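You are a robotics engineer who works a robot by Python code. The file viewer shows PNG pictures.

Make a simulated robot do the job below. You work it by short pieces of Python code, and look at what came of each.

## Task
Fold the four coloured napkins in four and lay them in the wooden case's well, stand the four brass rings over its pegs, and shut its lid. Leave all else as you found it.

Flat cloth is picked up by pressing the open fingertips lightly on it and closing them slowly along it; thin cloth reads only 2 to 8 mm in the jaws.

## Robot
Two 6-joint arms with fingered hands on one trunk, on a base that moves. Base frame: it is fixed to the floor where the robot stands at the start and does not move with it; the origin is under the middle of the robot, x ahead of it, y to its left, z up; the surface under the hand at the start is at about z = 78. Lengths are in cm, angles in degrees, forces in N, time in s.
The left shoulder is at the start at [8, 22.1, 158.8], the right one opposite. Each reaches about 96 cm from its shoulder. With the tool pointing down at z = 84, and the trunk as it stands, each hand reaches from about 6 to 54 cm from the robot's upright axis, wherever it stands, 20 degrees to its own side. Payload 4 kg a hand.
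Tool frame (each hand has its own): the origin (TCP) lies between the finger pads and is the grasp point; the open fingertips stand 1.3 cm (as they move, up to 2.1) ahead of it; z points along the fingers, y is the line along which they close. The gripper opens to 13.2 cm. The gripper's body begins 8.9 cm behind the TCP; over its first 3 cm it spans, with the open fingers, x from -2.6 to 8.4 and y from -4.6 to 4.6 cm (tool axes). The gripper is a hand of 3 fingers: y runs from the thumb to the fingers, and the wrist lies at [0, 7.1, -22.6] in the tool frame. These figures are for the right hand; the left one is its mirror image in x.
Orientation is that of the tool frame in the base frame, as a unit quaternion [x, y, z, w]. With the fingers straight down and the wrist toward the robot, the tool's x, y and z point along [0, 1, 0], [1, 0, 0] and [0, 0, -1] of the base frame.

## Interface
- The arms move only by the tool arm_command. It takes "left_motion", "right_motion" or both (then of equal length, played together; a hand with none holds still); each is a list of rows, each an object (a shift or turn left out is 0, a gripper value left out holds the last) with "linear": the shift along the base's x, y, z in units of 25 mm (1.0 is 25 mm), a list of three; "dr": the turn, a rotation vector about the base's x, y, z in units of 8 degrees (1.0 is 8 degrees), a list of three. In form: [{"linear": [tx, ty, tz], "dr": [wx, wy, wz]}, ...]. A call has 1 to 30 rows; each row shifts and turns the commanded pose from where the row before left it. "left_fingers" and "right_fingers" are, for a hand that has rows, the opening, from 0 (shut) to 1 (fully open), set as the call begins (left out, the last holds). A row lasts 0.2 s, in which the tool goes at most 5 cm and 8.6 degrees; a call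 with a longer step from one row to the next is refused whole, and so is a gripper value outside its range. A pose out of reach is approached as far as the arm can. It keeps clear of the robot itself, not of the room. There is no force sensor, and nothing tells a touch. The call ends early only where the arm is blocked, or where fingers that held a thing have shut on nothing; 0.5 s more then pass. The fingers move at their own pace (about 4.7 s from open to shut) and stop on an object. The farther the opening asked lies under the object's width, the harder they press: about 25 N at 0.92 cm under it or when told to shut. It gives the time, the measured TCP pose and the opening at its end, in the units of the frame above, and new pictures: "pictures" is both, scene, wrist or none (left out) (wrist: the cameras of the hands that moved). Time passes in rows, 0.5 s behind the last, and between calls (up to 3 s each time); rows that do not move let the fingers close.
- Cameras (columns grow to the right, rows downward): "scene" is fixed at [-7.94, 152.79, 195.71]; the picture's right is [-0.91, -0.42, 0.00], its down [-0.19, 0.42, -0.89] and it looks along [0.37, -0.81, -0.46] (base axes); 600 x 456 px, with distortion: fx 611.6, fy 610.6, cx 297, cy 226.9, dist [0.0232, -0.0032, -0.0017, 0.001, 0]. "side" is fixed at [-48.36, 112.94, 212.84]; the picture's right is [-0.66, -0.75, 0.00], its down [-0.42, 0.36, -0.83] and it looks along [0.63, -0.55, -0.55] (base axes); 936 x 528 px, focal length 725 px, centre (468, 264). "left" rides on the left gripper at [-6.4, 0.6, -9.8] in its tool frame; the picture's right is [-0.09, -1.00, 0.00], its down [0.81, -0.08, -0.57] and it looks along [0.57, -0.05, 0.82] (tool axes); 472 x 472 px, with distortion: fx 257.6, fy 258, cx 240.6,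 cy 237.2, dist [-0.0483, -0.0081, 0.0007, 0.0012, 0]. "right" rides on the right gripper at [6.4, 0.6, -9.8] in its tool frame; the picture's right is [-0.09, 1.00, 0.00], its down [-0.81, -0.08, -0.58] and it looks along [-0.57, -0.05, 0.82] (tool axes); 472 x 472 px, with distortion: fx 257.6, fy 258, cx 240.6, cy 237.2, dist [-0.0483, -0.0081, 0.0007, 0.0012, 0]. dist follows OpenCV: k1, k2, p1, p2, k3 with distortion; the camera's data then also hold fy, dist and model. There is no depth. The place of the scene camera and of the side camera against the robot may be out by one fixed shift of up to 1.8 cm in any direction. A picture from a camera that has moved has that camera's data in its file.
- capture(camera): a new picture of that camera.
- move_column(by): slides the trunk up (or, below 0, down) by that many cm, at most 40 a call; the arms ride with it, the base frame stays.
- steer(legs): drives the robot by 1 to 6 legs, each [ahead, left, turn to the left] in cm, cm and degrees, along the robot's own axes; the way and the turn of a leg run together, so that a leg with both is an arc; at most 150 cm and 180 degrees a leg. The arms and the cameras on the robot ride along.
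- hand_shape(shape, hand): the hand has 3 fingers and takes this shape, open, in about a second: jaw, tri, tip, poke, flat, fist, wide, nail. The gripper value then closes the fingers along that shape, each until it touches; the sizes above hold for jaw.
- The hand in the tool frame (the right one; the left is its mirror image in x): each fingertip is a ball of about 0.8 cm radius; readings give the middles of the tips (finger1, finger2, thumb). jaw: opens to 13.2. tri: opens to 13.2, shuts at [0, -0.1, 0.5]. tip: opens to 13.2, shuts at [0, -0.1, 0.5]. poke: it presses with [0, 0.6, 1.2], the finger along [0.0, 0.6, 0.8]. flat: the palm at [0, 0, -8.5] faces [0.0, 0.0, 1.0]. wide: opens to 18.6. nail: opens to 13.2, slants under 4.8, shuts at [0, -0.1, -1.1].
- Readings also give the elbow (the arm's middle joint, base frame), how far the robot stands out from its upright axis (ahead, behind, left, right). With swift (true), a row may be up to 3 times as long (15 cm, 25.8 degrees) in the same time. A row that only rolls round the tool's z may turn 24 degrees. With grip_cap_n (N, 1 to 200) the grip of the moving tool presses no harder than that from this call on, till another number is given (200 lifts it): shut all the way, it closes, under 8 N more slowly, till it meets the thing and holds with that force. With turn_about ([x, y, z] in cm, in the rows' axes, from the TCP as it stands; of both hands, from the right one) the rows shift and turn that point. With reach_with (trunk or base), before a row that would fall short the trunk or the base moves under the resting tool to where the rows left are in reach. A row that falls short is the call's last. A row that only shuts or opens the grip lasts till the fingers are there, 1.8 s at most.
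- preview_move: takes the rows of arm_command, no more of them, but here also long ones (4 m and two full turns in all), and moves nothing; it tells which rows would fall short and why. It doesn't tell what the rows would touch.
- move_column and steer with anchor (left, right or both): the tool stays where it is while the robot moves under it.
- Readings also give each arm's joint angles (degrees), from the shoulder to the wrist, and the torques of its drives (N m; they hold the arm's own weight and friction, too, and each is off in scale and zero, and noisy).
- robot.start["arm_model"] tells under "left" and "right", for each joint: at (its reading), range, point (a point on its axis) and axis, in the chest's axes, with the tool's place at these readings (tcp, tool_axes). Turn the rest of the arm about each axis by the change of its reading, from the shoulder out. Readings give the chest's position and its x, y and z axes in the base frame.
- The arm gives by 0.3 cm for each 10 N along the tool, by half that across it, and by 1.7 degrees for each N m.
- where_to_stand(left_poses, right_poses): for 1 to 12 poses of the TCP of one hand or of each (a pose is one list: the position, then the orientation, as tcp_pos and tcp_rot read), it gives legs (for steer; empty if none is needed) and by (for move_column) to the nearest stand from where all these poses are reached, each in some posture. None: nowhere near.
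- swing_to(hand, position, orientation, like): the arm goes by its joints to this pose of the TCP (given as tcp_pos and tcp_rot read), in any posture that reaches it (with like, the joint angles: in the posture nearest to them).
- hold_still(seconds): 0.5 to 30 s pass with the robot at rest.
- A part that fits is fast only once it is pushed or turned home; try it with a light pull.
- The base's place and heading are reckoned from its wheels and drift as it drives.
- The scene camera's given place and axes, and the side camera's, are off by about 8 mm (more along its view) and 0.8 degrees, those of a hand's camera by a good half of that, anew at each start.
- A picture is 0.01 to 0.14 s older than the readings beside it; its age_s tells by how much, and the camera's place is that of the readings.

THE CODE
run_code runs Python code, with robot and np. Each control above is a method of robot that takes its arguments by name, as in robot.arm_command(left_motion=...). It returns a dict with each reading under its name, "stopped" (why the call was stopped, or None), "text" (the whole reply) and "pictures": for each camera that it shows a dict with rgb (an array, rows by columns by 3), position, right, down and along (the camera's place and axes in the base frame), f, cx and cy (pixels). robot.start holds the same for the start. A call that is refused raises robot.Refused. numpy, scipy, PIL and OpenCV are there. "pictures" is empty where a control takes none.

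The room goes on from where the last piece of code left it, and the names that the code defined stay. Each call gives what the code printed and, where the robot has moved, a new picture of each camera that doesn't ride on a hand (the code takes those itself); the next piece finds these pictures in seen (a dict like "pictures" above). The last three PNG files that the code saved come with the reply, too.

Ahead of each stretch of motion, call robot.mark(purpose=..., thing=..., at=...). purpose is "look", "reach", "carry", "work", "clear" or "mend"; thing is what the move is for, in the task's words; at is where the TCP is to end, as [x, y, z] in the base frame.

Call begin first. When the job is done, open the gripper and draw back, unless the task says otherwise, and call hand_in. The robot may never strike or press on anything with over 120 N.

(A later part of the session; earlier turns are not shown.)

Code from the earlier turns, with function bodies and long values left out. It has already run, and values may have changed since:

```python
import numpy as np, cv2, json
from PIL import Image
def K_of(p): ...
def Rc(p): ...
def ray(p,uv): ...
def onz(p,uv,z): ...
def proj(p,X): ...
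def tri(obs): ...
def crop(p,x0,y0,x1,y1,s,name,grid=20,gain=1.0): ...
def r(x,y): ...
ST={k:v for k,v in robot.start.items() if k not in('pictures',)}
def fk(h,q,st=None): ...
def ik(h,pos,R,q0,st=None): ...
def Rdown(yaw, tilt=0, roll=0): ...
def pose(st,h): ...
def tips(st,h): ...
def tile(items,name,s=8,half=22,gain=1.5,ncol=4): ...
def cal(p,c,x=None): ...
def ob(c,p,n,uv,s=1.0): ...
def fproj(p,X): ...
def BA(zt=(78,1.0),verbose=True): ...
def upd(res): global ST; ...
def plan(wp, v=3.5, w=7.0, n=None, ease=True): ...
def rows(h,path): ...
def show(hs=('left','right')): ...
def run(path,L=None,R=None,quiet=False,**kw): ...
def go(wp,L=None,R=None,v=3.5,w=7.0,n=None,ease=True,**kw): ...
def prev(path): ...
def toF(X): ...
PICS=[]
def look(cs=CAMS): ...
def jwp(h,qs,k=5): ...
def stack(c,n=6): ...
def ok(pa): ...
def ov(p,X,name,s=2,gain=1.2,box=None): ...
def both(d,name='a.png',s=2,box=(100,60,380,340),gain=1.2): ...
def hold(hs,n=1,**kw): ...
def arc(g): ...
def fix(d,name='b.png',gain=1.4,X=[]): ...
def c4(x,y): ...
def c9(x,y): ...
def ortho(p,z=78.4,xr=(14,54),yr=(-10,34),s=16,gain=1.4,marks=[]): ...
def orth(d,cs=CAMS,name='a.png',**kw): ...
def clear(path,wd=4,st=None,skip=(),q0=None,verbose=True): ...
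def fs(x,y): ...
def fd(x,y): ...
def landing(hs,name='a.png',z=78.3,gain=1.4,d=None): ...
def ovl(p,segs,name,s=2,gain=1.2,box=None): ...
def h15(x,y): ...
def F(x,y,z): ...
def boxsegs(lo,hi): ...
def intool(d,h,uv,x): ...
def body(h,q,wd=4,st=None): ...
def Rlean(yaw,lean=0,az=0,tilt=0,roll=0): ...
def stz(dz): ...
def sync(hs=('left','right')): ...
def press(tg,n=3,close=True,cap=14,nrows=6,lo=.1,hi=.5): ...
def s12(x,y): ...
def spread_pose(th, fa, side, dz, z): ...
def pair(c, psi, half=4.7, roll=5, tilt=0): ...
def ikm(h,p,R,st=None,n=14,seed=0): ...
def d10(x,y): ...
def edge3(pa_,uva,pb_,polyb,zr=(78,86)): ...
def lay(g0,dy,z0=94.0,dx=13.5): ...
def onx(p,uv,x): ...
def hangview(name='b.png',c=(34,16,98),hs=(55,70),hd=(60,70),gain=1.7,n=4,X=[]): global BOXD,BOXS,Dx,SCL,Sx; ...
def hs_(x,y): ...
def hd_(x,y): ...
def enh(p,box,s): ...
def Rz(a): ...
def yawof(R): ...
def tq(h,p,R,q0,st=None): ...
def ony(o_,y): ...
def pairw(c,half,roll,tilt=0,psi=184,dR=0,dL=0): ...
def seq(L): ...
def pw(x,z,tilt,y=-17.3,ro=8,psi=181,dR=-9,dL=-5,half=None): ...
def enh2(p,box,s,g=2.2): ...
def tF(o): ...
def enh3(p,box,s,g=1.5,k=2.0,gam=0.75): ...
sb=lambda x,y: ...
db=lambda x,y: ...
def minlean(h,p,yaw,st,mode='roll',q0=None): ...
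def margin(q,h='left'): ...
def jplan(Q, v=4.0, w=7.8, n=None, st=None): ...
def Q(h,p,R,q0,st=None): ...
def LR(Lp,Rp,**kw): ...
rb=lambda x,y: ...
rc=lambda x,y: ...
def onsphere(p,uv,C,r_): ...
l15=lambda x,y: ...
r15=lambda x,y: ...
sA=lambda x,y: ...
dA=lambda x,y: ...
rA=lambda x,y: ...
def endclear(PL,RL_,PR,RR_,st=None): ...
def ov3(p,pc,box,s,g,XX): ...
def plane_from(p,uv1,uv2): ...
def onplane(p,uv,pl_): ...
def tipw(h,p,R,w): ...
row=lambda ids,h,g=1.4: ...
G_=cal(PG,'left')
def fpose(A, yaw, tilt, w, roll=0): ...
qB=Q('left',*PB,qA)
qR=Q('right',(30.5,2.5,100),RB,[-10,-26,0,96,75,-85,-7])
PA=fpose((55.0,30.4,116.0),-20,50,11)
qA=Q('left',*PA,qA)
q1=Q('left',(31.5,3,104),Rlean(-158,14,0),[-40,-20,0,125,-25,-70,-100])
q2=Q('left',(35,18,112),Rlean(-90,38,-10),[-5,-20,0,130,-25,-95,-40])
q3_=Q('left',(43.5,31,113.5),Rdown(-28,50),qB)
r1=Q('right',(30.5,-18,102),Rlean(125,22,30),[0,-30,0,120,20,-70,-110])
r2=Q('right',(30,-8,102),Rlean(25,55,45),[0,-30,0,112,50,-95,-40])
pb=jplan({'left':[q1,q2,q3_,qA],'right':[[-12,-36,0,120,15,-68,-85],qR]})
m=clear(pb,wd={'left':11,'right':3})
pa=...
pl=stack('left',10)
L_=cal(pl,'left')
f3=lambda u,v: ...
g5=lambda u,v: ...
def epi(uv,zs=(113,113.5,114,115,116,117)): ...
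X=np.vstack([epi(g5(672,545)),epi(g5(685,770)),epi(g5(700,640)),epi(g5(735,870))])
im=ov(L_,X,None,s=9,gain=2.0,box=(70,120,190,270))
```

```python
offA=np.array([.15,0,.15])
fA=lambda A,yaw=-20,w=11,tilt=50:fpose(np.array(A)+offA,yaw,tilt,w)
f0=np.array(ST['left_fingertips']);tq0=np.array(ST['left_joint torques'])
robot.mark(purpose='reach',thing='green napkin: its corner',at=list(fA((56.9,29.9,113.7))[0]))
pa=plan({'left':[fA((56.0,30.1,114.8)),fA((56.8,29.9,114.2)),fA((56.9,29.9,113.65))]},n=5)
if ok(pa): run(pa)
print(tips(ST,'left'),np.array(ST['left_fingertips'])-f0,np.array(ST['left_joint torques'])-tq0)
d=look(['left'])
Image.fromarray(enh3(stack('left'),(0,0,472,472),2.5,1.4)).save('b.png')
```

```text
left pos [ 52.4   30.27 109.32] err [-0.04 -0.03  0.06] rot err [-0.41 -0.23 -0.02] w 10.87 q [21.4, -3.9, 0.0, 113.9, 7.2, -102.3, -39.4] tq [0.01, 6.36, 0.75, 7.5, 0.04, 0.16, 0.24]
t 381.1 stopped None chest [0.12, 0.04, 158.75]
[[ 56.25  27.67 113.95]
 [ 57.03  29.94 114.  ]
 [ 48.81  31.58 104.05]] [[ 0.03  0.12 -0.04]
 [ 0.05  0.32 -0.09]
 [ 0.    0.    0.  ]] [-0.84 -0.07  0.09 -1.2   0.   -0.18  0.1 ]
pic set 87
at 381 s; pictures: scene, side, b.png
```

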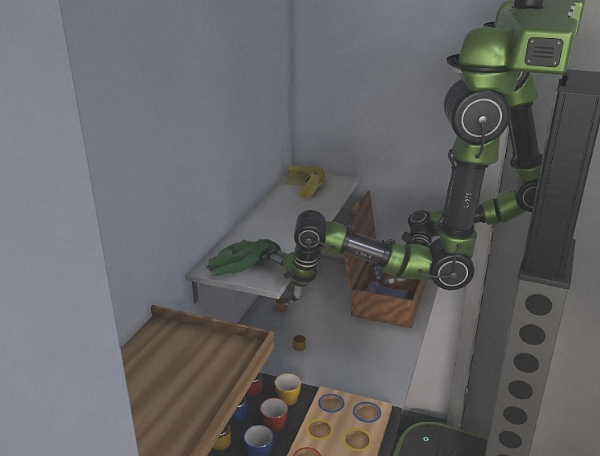

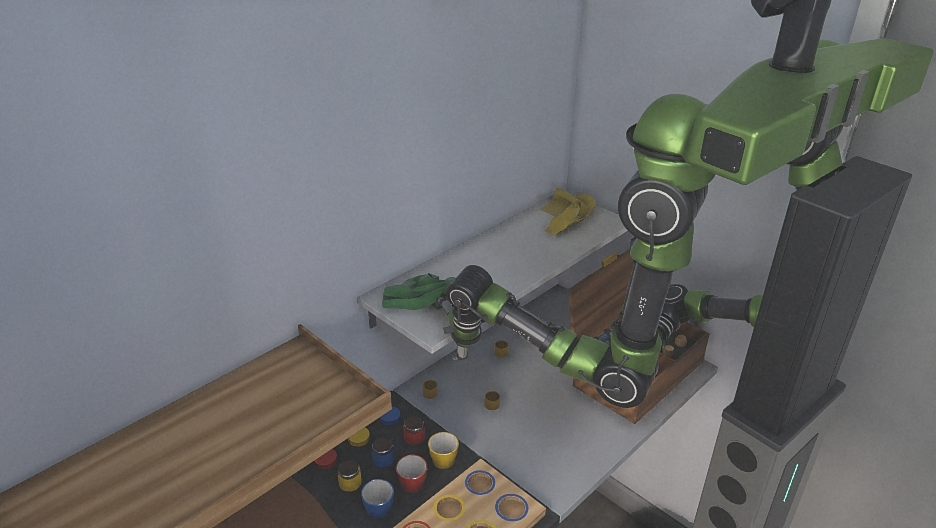

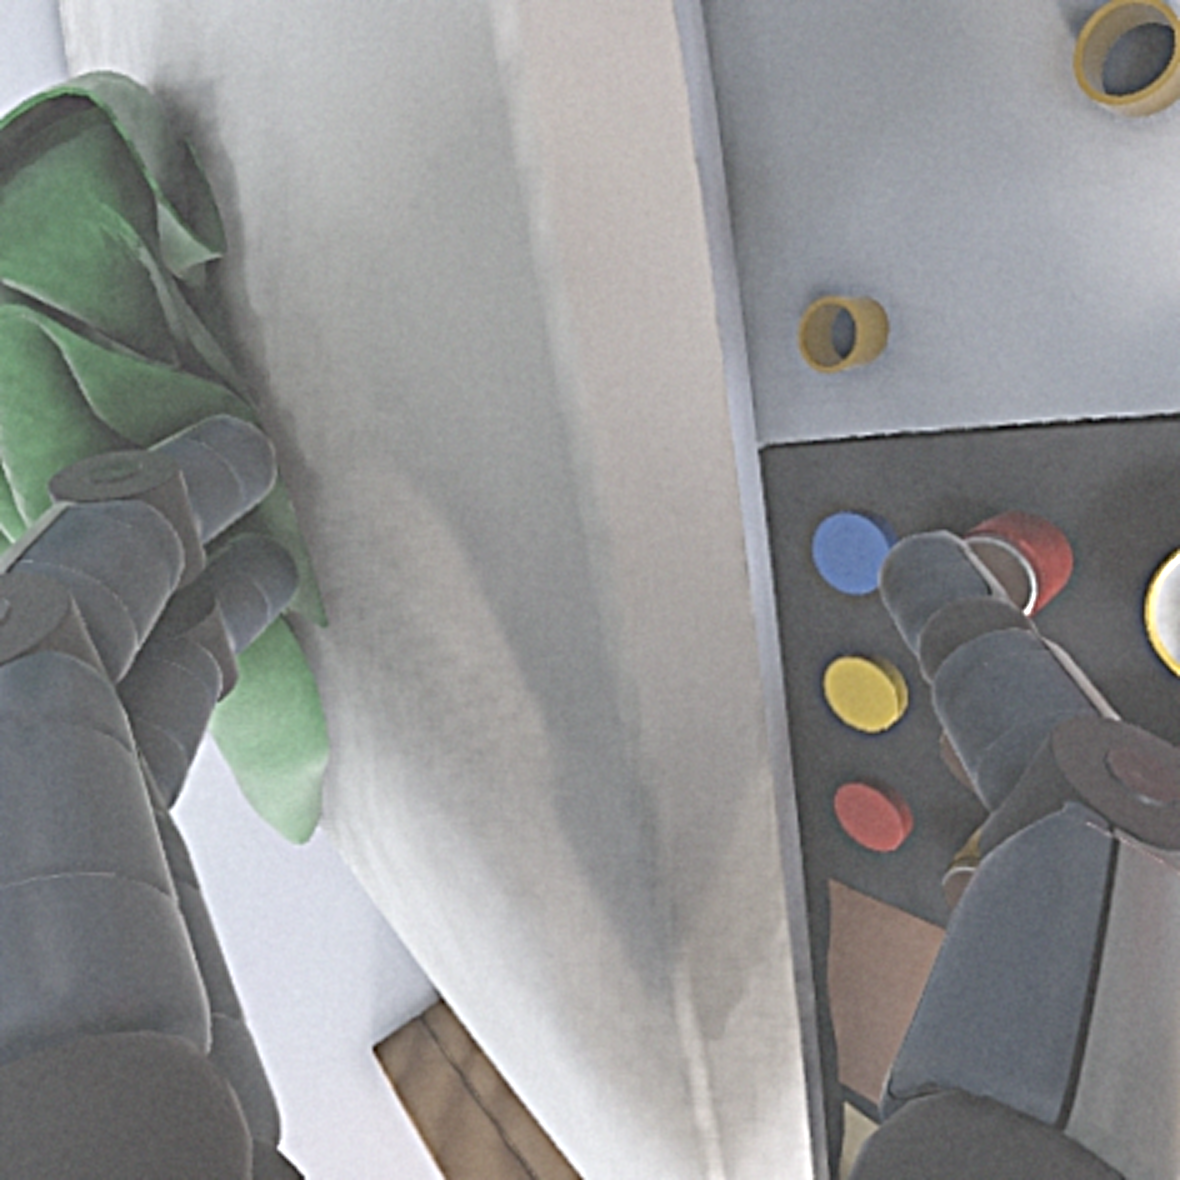

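```python
robot.mark(purpose='work',thing='green napkin: draw its corner to the shelf edge',at=list(fA((49.6,30.6,113.7),-6)[0]))
pa=plan({'left':[fA((53.3,30.3,113.7),-13),fA((49.6,30.6,113.7),-6)]},n=7)
if ok(pa): run(pa)
print(tips(ST,'left'),np.array(ST['left_fingertips'])-f0)
d=look()
Image.fromarray(enh3(stack('left'),(0,0,472,472),2.5,1.4)).save('a.png')
orth({'scene':stack('scene'),'side':stack('side')},['scene','side'],'b.png',xr=(42,76),yr=(15,45),s=22,z=113.2,gain=1.8)
```

```text
left pos [ 45.1   29.84 109.39] err [-0.08 -0.03  0.08] rot err [-0.1  -0.37  0.24] w 10.91 q [20.5, -17.6, 0.0, 126.3, 4.7, -99.4, -25.2] tq [1.18, 1.32, 0.15, 7.65, -0.24, 0.09, 0.21]
t 383.0 stopped None chest [0.09, 0.0, 158.75]
[[ 49.32  28.19 113.89]
 [ 49.61  30.58 113.87]
 [ 41.31  30.25 104.12]] [[-0.04 -0.07 -0.07]
 [-0.02  0.12  0.  ]
 [ 0.    0.    0.  ]]
pic set 88
at 383 s; pictures: scene, side, a.png, b.png
```

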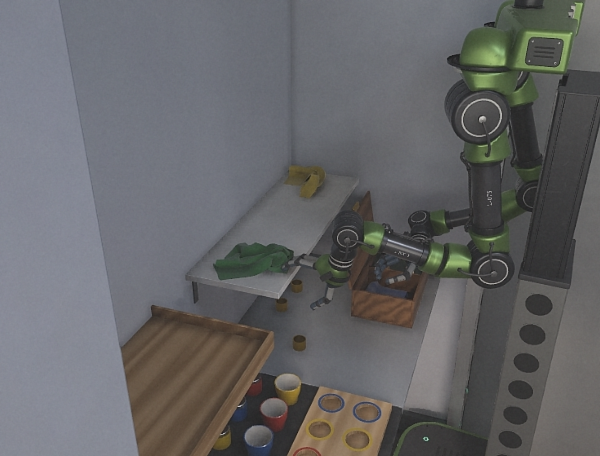

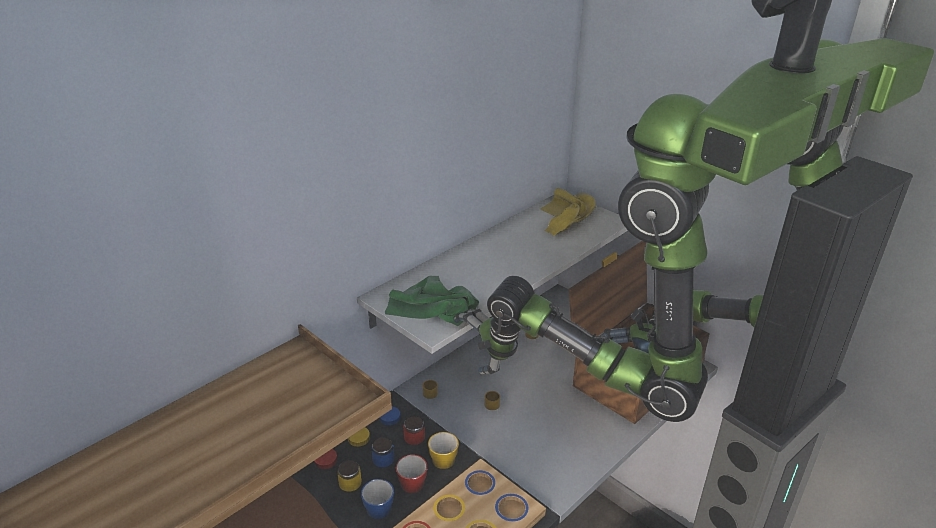

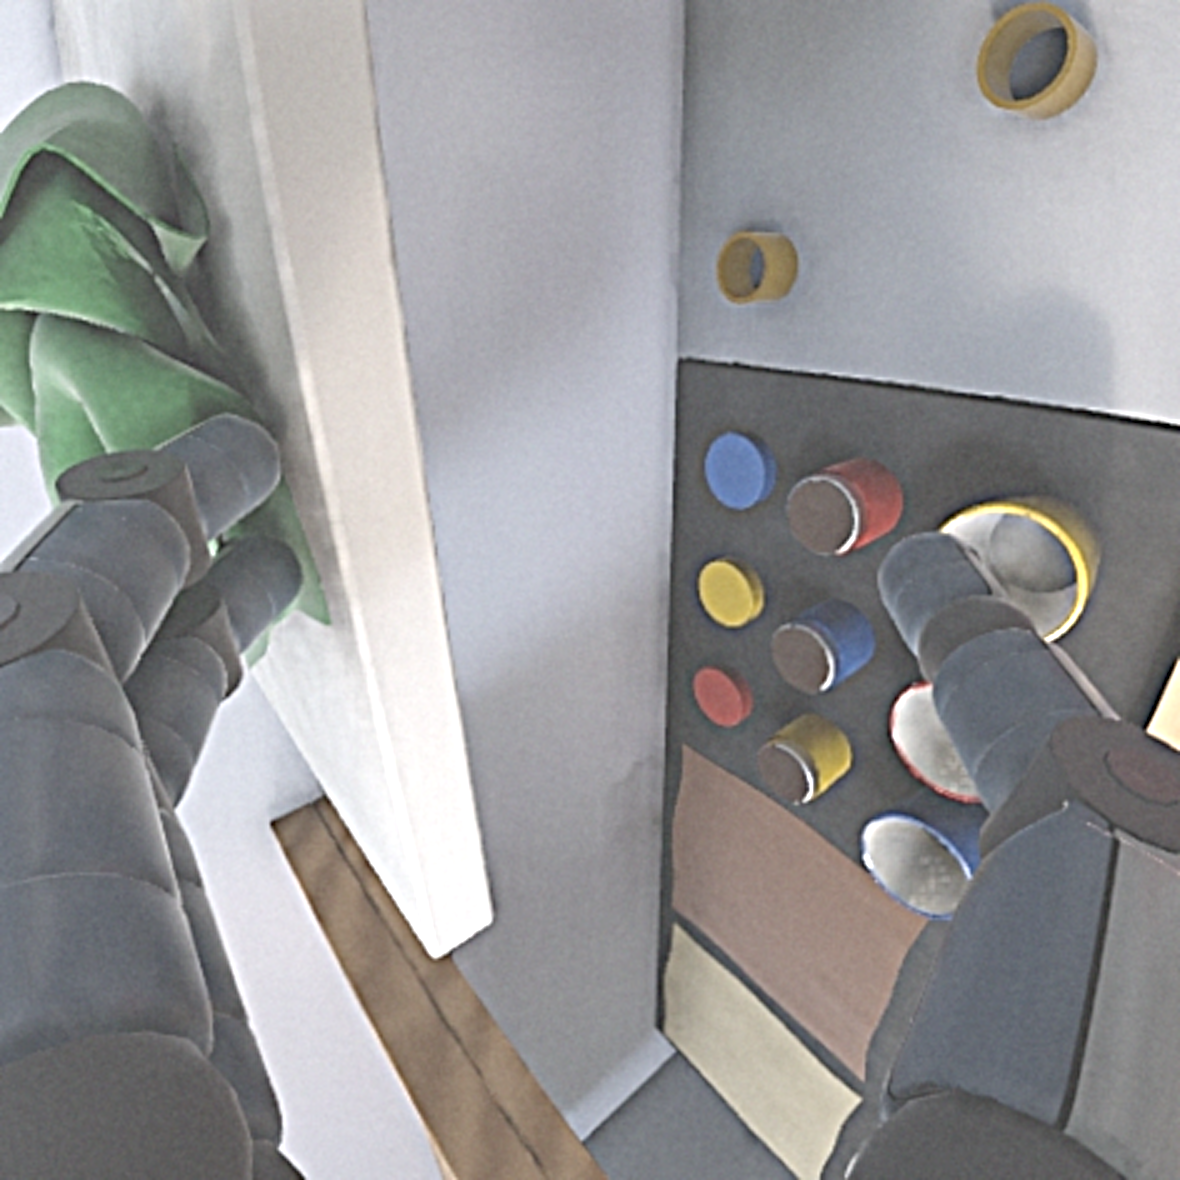

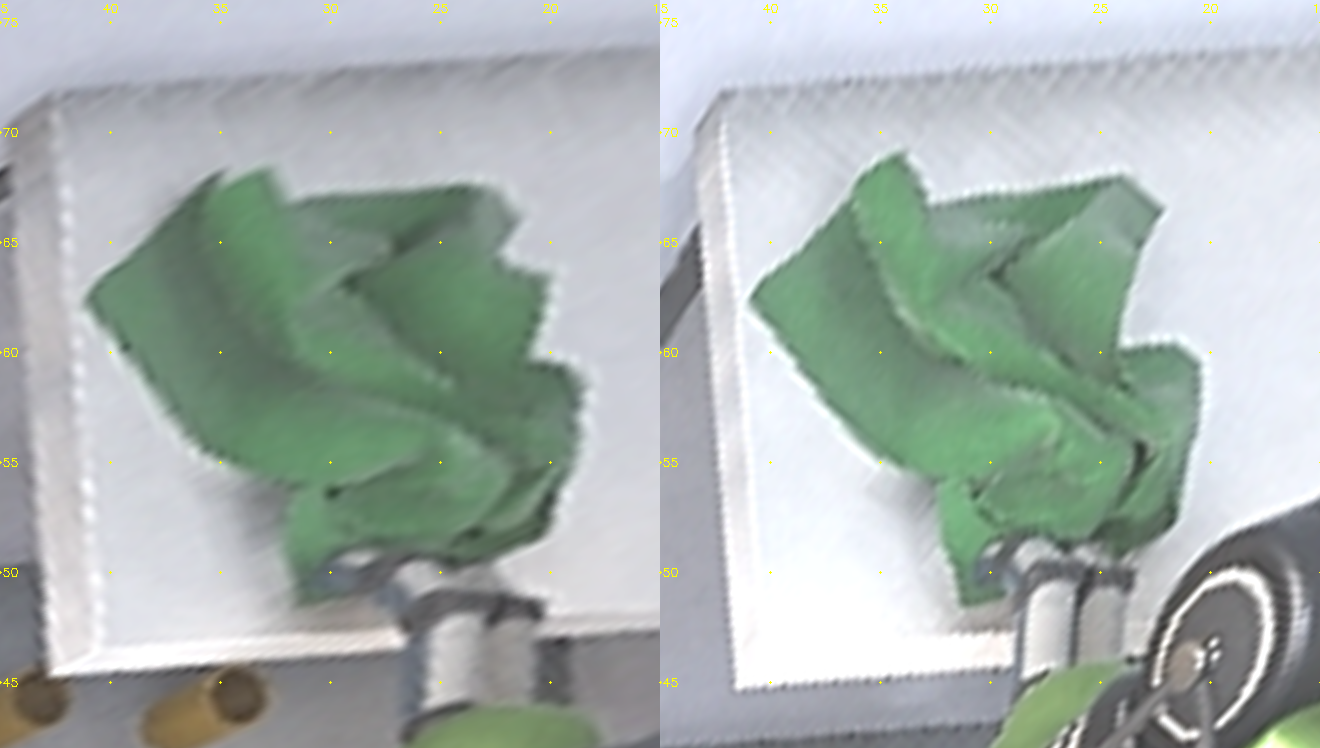

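```python
robot.mark(purpose='reach',thing='green napkin: its corner',at=list(fA((51.6,30.5,115.3),-18,6.5)[0]))
pa=plan({'left':[fA((49.6,30.6,115.3),-7,10),fA((50.8,30.6,115.6),-14,7.5),fA((51.6,30.5,115.4),-18,6.5)]},n=7)
print(tipw('left',*pa['left'][-1],6.5),toF(tipw('left',*pa['left'][-1],6.5)))
if ok(pa): run(pa,L=6.5)
print(tips(ST,'left'))
d=look()
Image.fromarray(enh3(stack('left'),(0,60,320,380),4,1.5)).save('a.png')
orth({'scene':stack('scene'),'side':stack('side')},['scene','side'],'b.png',xr=(42,66),yr=(18,42),s=30,z=113.2,gain=1.8)
```

```text
[[ 51.8  30.5 115.6]
 [ 51.   28.2 115.6]
 [ 46.3  31.  109.3]] [[ 53.8   26.81 115.6 ]
 [ 52.84  24.57 115.6 ]
 [ 48.35  27.69 109.3 ]]
left pos [ 48.45  30.3  112.68] err [-0.06  0.01 -0.05] rot err [-0.18 -0.13  0.24] w 6.44 q [23.3, -8.5, 0.0, 124.3, 7.1, -108.0, -38.4] tq [0.52, 6.33, 0.43, 8.41, 0.05, 0.28, 0.29]
t 385.0 stopped None chest [0.12, 0.04, 158.75]
[[ 50.9   28.25 115.39]
 [ 51.61  30.51 115.49]
 [ 46.18  31.05 109.28]]
pic set 89
at 385 s; pictures: scene, side, a.png, b.png
```

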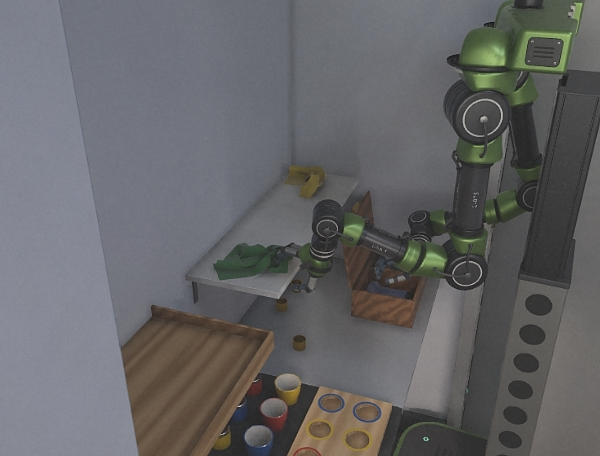

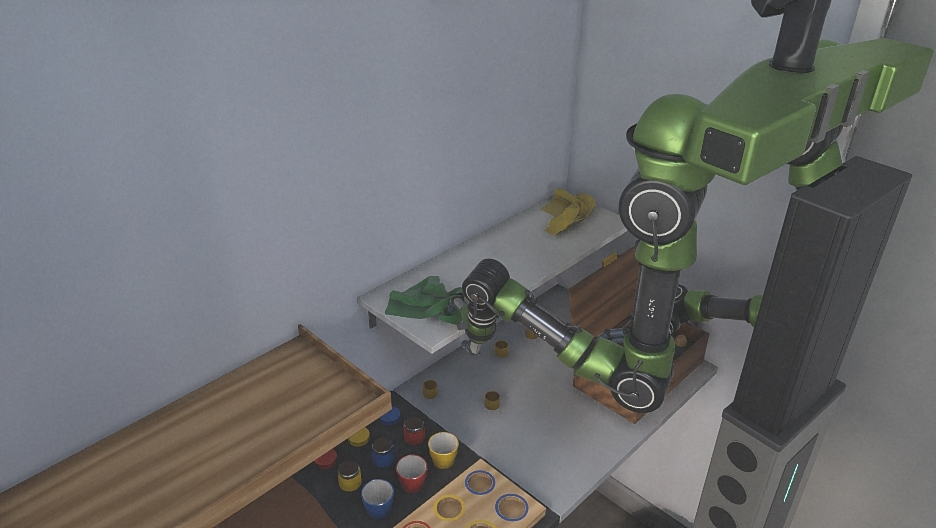

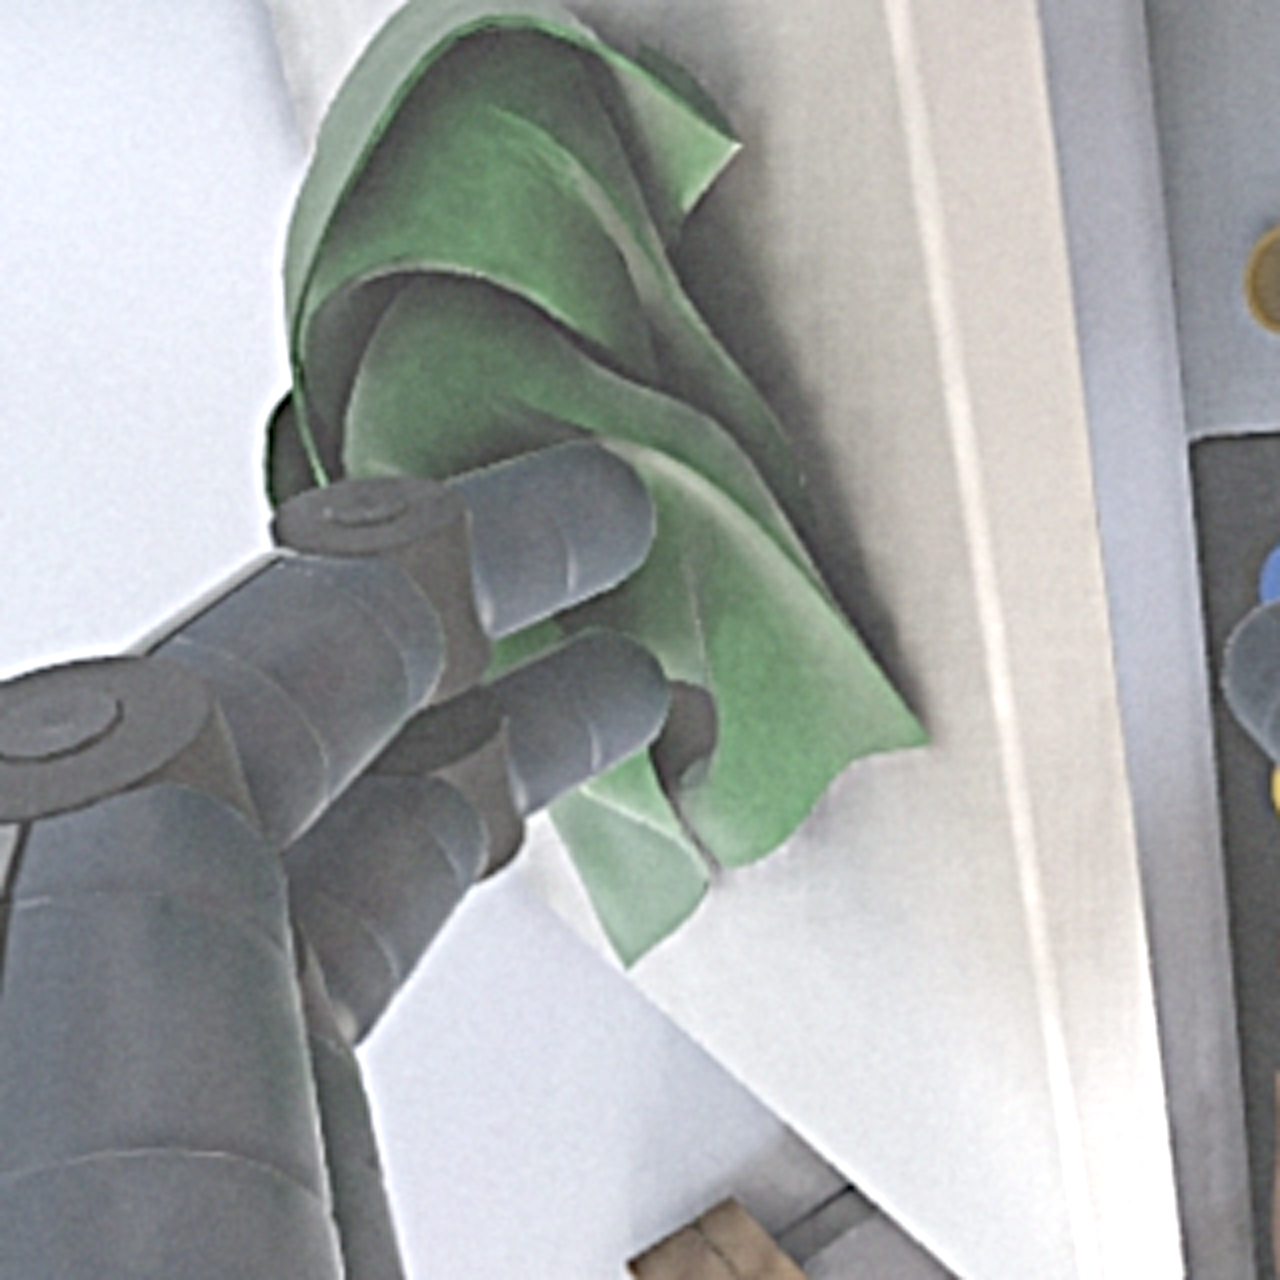

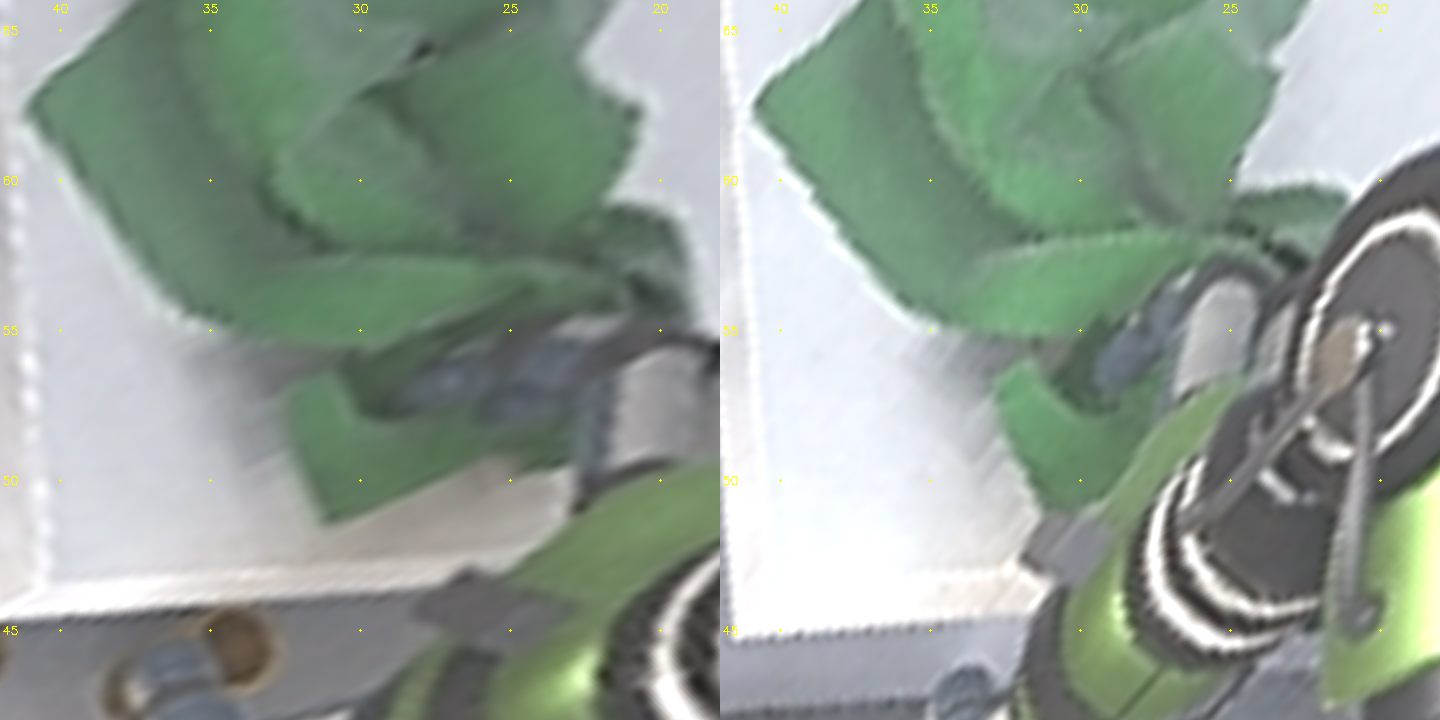

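```python
f0=np.array(ST['left_fingertips'])
pa=plan({'left':[fA((51.4,30.3,113.65),-14,6.5)]},n=3)
if ok(pa): run(pa,quiet=True)
print(tips(ST,'left'),np.array(ST['left_fingertips'])-f0)
p1=stack('left')
robot.mark(purpose='work',thing='green napkin: draw its corner over the shelf edge',at=list(fA((48.2,30.5,113.65),-6,6.5)[0]))
pa=plan({'left':[fA((48.2,30.5,113.65),-6,6.5)]},n=5)
if ok(pa): run(pa)
print(toF(tips(ST,'left')),np.array(ST['left_fingertips'])-f0)
d=look()
Image.fromarray(np.hstack([enh3(p1,(40,90,340,330),3.2,1.5),enh3(stack('left'),(40,90,340,330),3.2,1.5)])).save('a.png')
orth({'scene':stack('scene'),'side':stack('side')},['scene','side'],'b.png',xr=(38,62),yr=(18,42),s=30,z=113.2,gain=1.8)
```

```text
[[ 50.87  27.96 114.  ]
 [ 51.43  30.38 113.86]
 [ 45.91  30.48 107.66]] [[-0.02  0.23 -0.08]
 [ 0.09  0.03  0.06]
 [ 0.    0.    0.  ]]
left pos [ 45.17  29.59 111.11] err [-0.05 -0.03  0.13] rot err [-0.16 -0.55 -0.05] w 6.48 q [20.2, -17.0, 0.0, 128.7, 4.8, -102.3, -24.7] tq [0.11, 0.15, 0.67, 6.43, -0.41, -0.31, 0.21]
t 387.7 stopped None chest [0.07, -0.01, 158.75]
[[ 49.85  24.73 113.99]
 [ 50.16  27.01 113.94]
 [ 44.8   26.8  107.7 ]] [[ 0.07  0.14 -0.08]
 [ 0.   -0.03 -0.04]
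 [ 0.    0.    0.  ]]
pic set 90
at 388 s; pictures: scene, side, a.png, b.png
```

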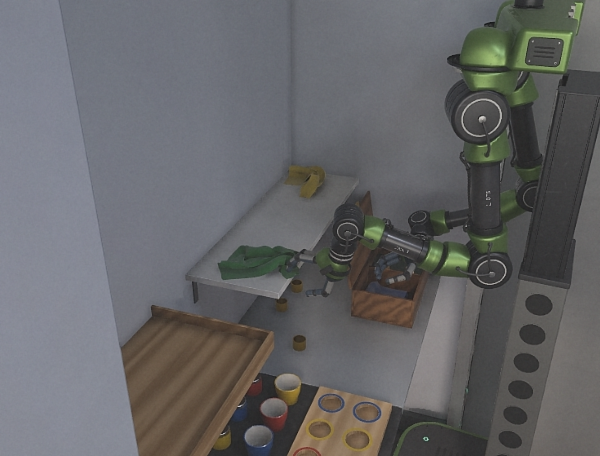

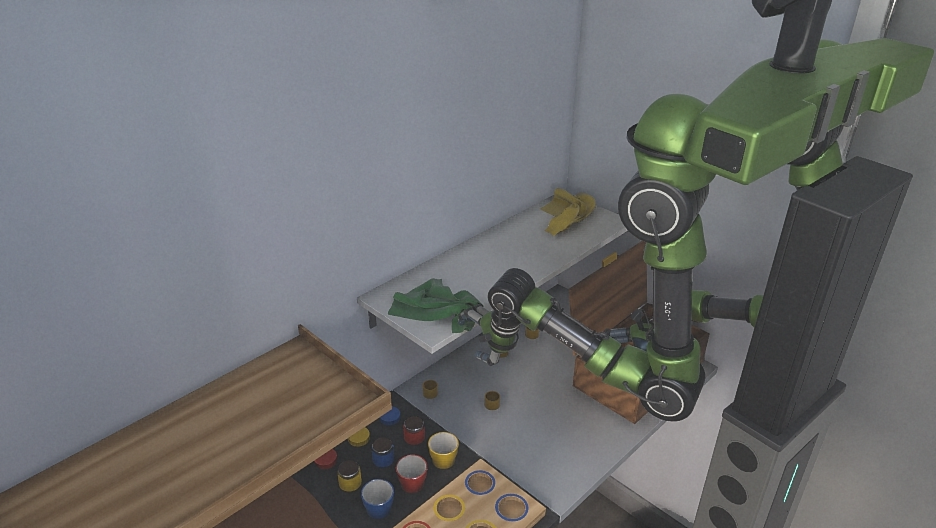

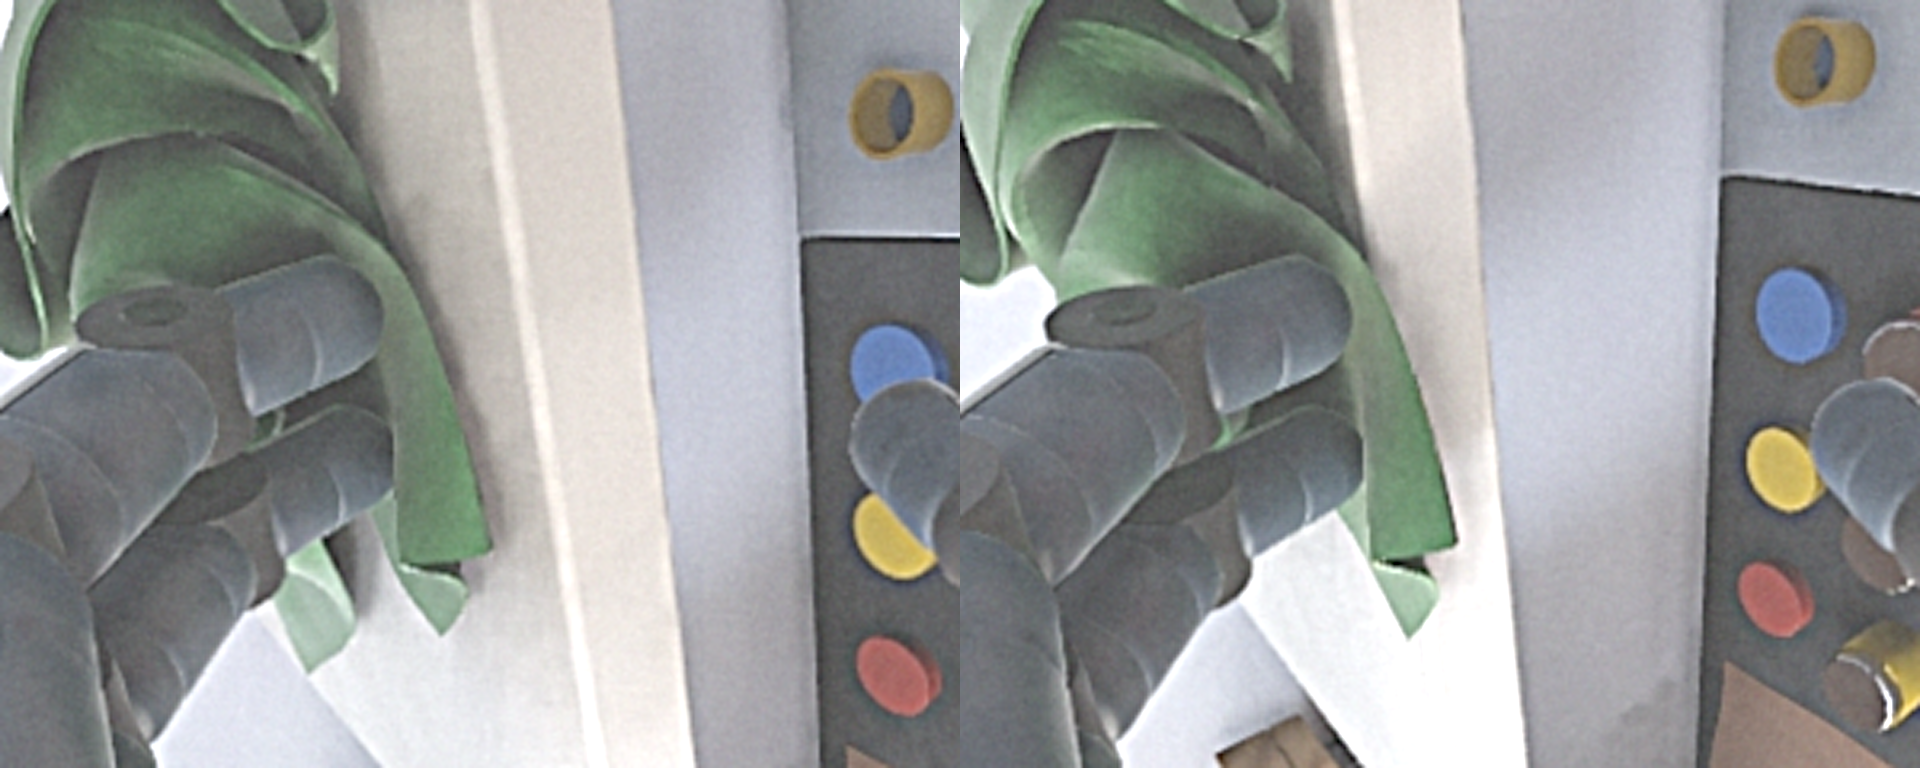

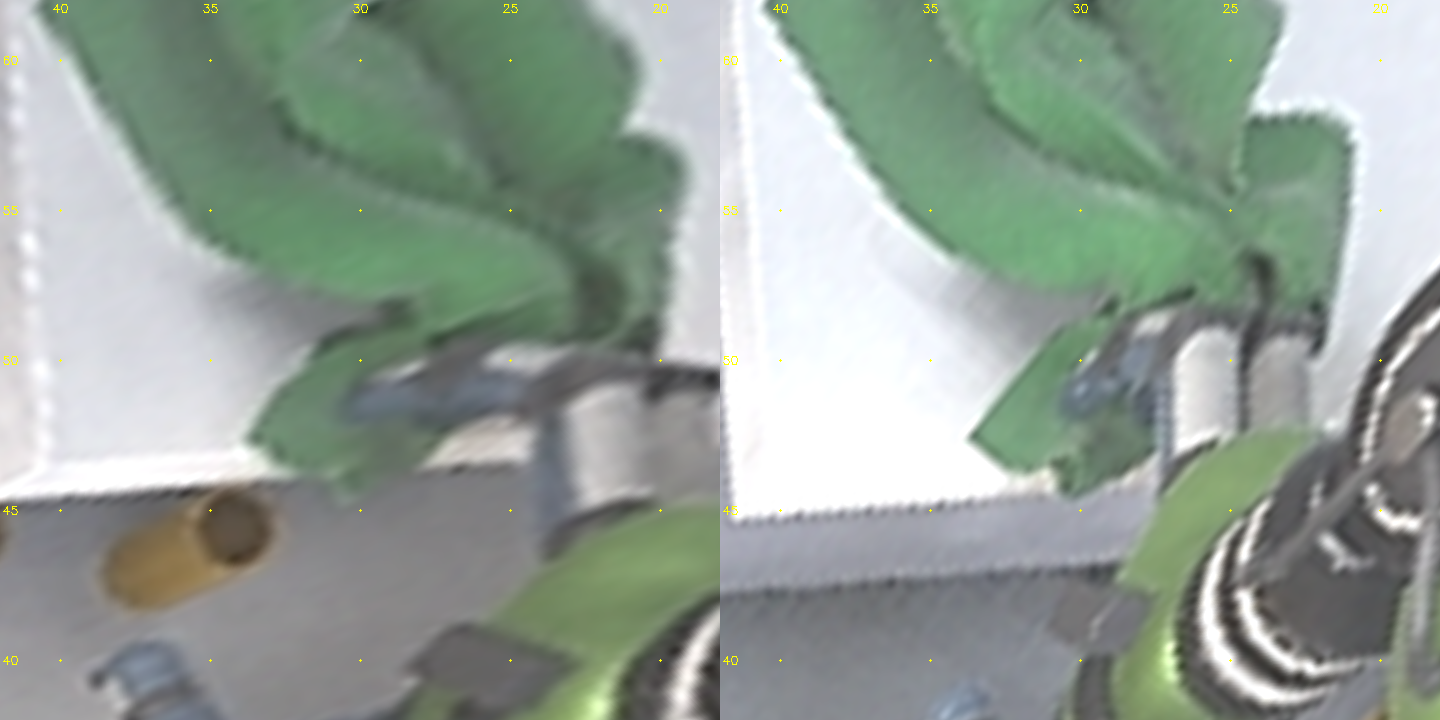

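```python
pl=stack('left',16);L_=cal(pl,'left')
Image.fromarray(np.hstack([enh3(pl,(130,150,220,300),8,1.5,k=2.2),enh3(PICS[89]['left'],(150,150,250,300),8,1.5,k=1.6)])).save('c.png')
ps=stack('scene',16);pd=stack('side',16)
Image.fromarray(np.hstack([enh3(ps,(265,245,315,285),18,1.8,k=2.2),enh3(pd,(435,298,485,338),18,1.8,k=2.2)])).save('d.png')
S_=cal(ps,'scene');D_=cal(pd,'side')
u=lambda x,y:(40+(x-960)/3.2-.5,90+y/3.2-.5)
for nm,uv in (('C1',u(1455,545)),('apex',u(1372,560)),('k',u(1425,565)),('k2',u(1437,598)),('T2',u(1408,636)),('b',u(1338,512))):
    print(nm,[toF(onz(L_,uv,z)).round(1).tolist() for z in (113.1,113.6,114.2)])
```

```text
C1 [[47.6, 27.6, 113.1], [46.6, 26.9, 113.6], [45.5, 26.1, 114.2]]
apex [[50.8, 29.4, 113.1], [49.4, 28.6, 113.6], [47.9, 27.5, 114.2]]
k [[48.7, 28.5, 113.1], [47.6, 27.7, 113.6], [46.3, 26.8, 114.2]]
k2 [[48.4, 28.9, 113.1], [47.3, 28.1, 113.6], [46.1, 27.1, 114.2]]
T2 [[49.7, 30.5, 113.1], [48.5, 29.5, 113.6], [47.1, 28.3, 114.2]]
b [[52.0, 29.0, 113.1], [50.6, 28.2, 113.6], [48.8, 27.2, 114.2]]
at 388 s; pictures: c.png, d.png
```

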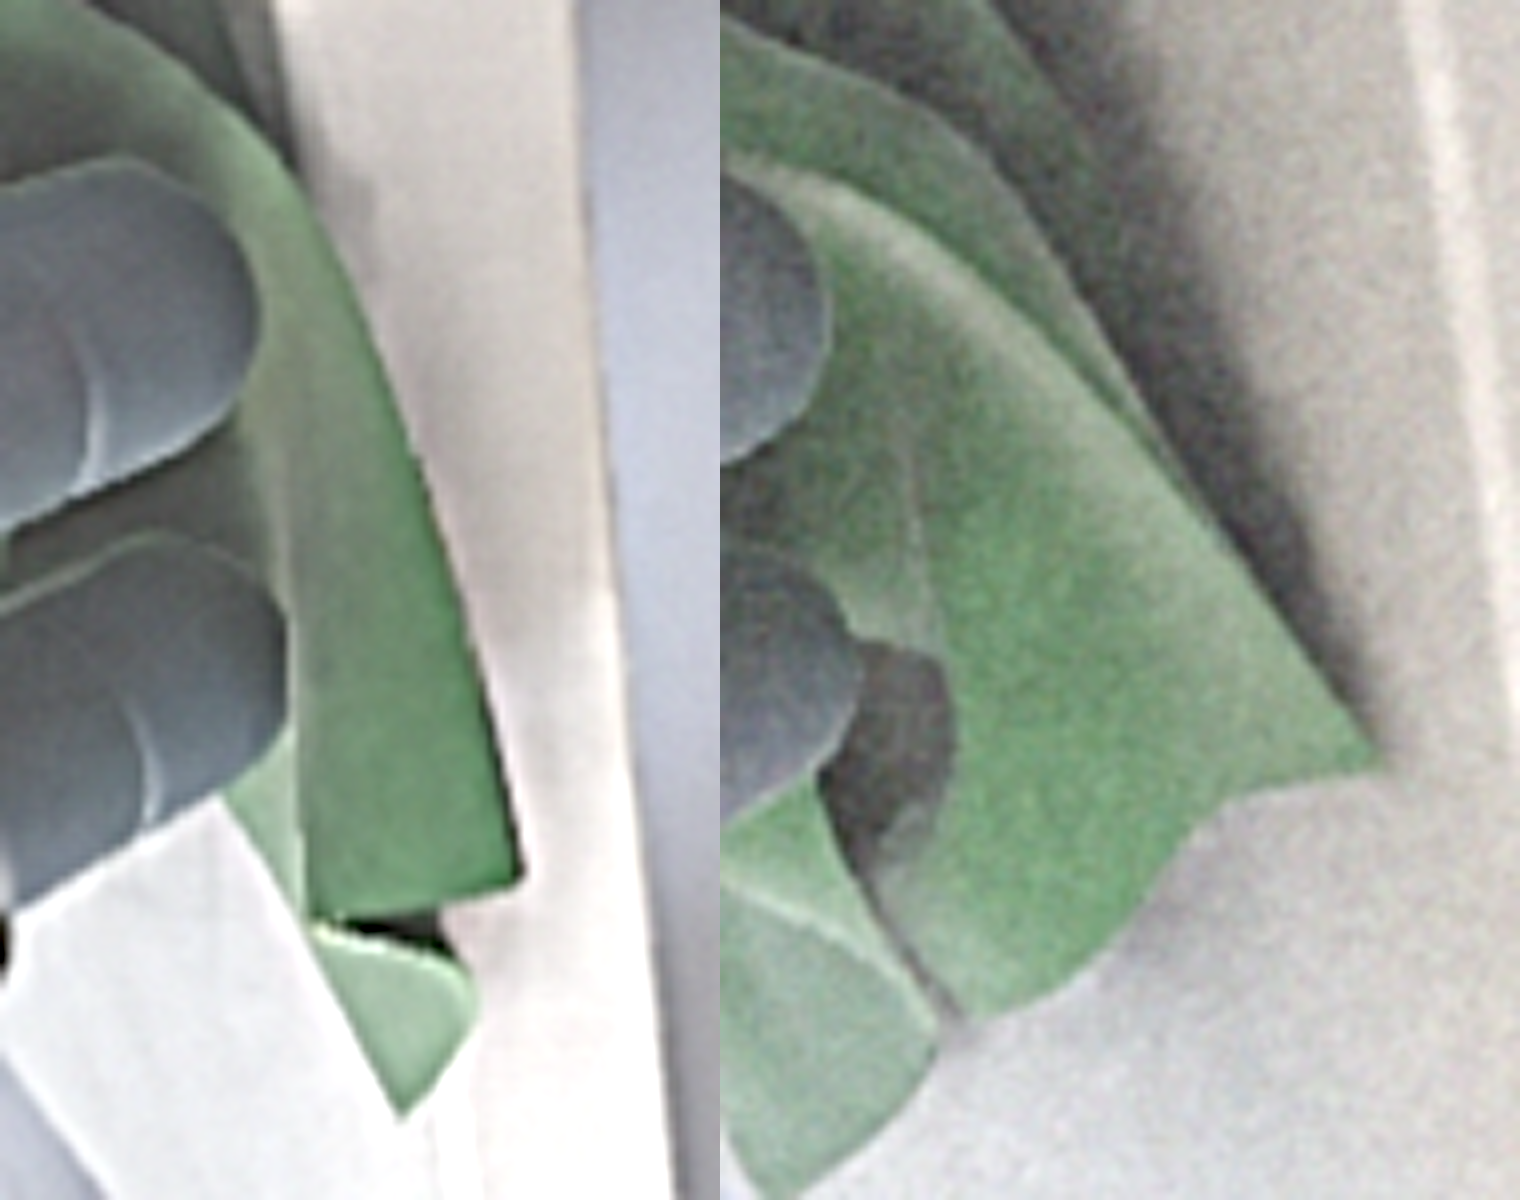

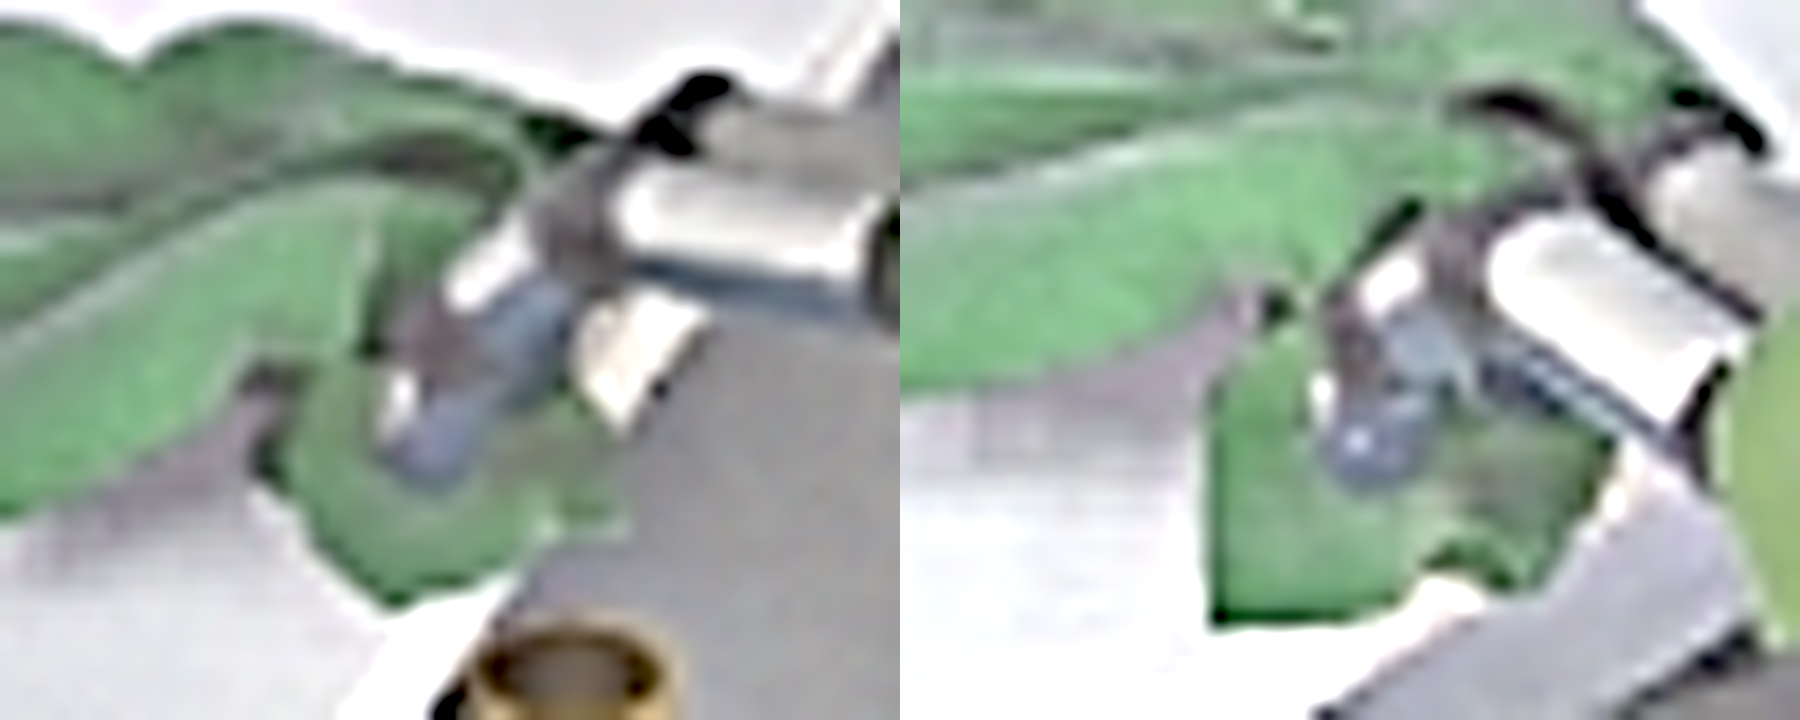

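```python
wp=[fA((48.4,30.5,113.68),y_,6.5) for y_ in (14,34,54)]
pa=plan({'left':wp},w=6.5)
print(clear(pa,wd=6.5),ok(pa))
for p,R in pa['left']: print(toF(tipw('left',p,R,6.5)).round(1).tolist())
```

```text
left 12 rows ikerr 0.0 qend [  -9.   -6.    0.  119.   -9. -108.   59.] maxdq 9.0 {'shelf': (-0.5, 'f2', 1)}
between arms (19.7, 'fore', 'cam', 11)
-0.5008235995654502 True
[[50.4, 27.0, 113.8], [50.0, 24.7, 113.8], [45.0, 26.6, 107.6]]
[[50.4, 27.0, 113.8], [50.3, 24.6, 113.8], [45.0, 26.1, 107.6]]
[[50.5, 27.0, 113.8], [50.6, 24.6, 113.8], [45.2, 25.6, 107.6]]
[[50.5, 27.0, 113.8], [50.9, 24.7, 113.8], [45.5, 25.1, 107.6]]
[[50.6, 27.0, 113.8], [51.1, 24.7, 113.8], [45.7, 24.6, 107.6]]
[[50.6, 27.0, 113.8], [51.4, 24.8, 113.8], [46.0, 24.1, 107.6]]
[[50.6, 27.0, 113.8], [51.7, 24.9, 113.8], [46.3, 23.6, 107.6]]
[[50.5, 27.0, 113.8], [51.9, 25.0, 113.8], [46.6, 23.2, 107.6]]
[[50.5, 27.0, 113.8], [52.0, 25.1, 113.8], [47.0, 22.9, 107.6]]
[[50.5, 27.0, 113.8], [52.2, 25.3, 113.8], [47.5, 22.5, 107.6]]
[[50.5, 27.0, 113.8], [52.3, 25.4, 113.8], [47.9, 22.3, 107.6]]
[[50.6, 27.0, 113.8], [52.4, 25.5, 113.8], [48.1, 22.2, 107.6]]
at 388 s; pictures: scene, side
```

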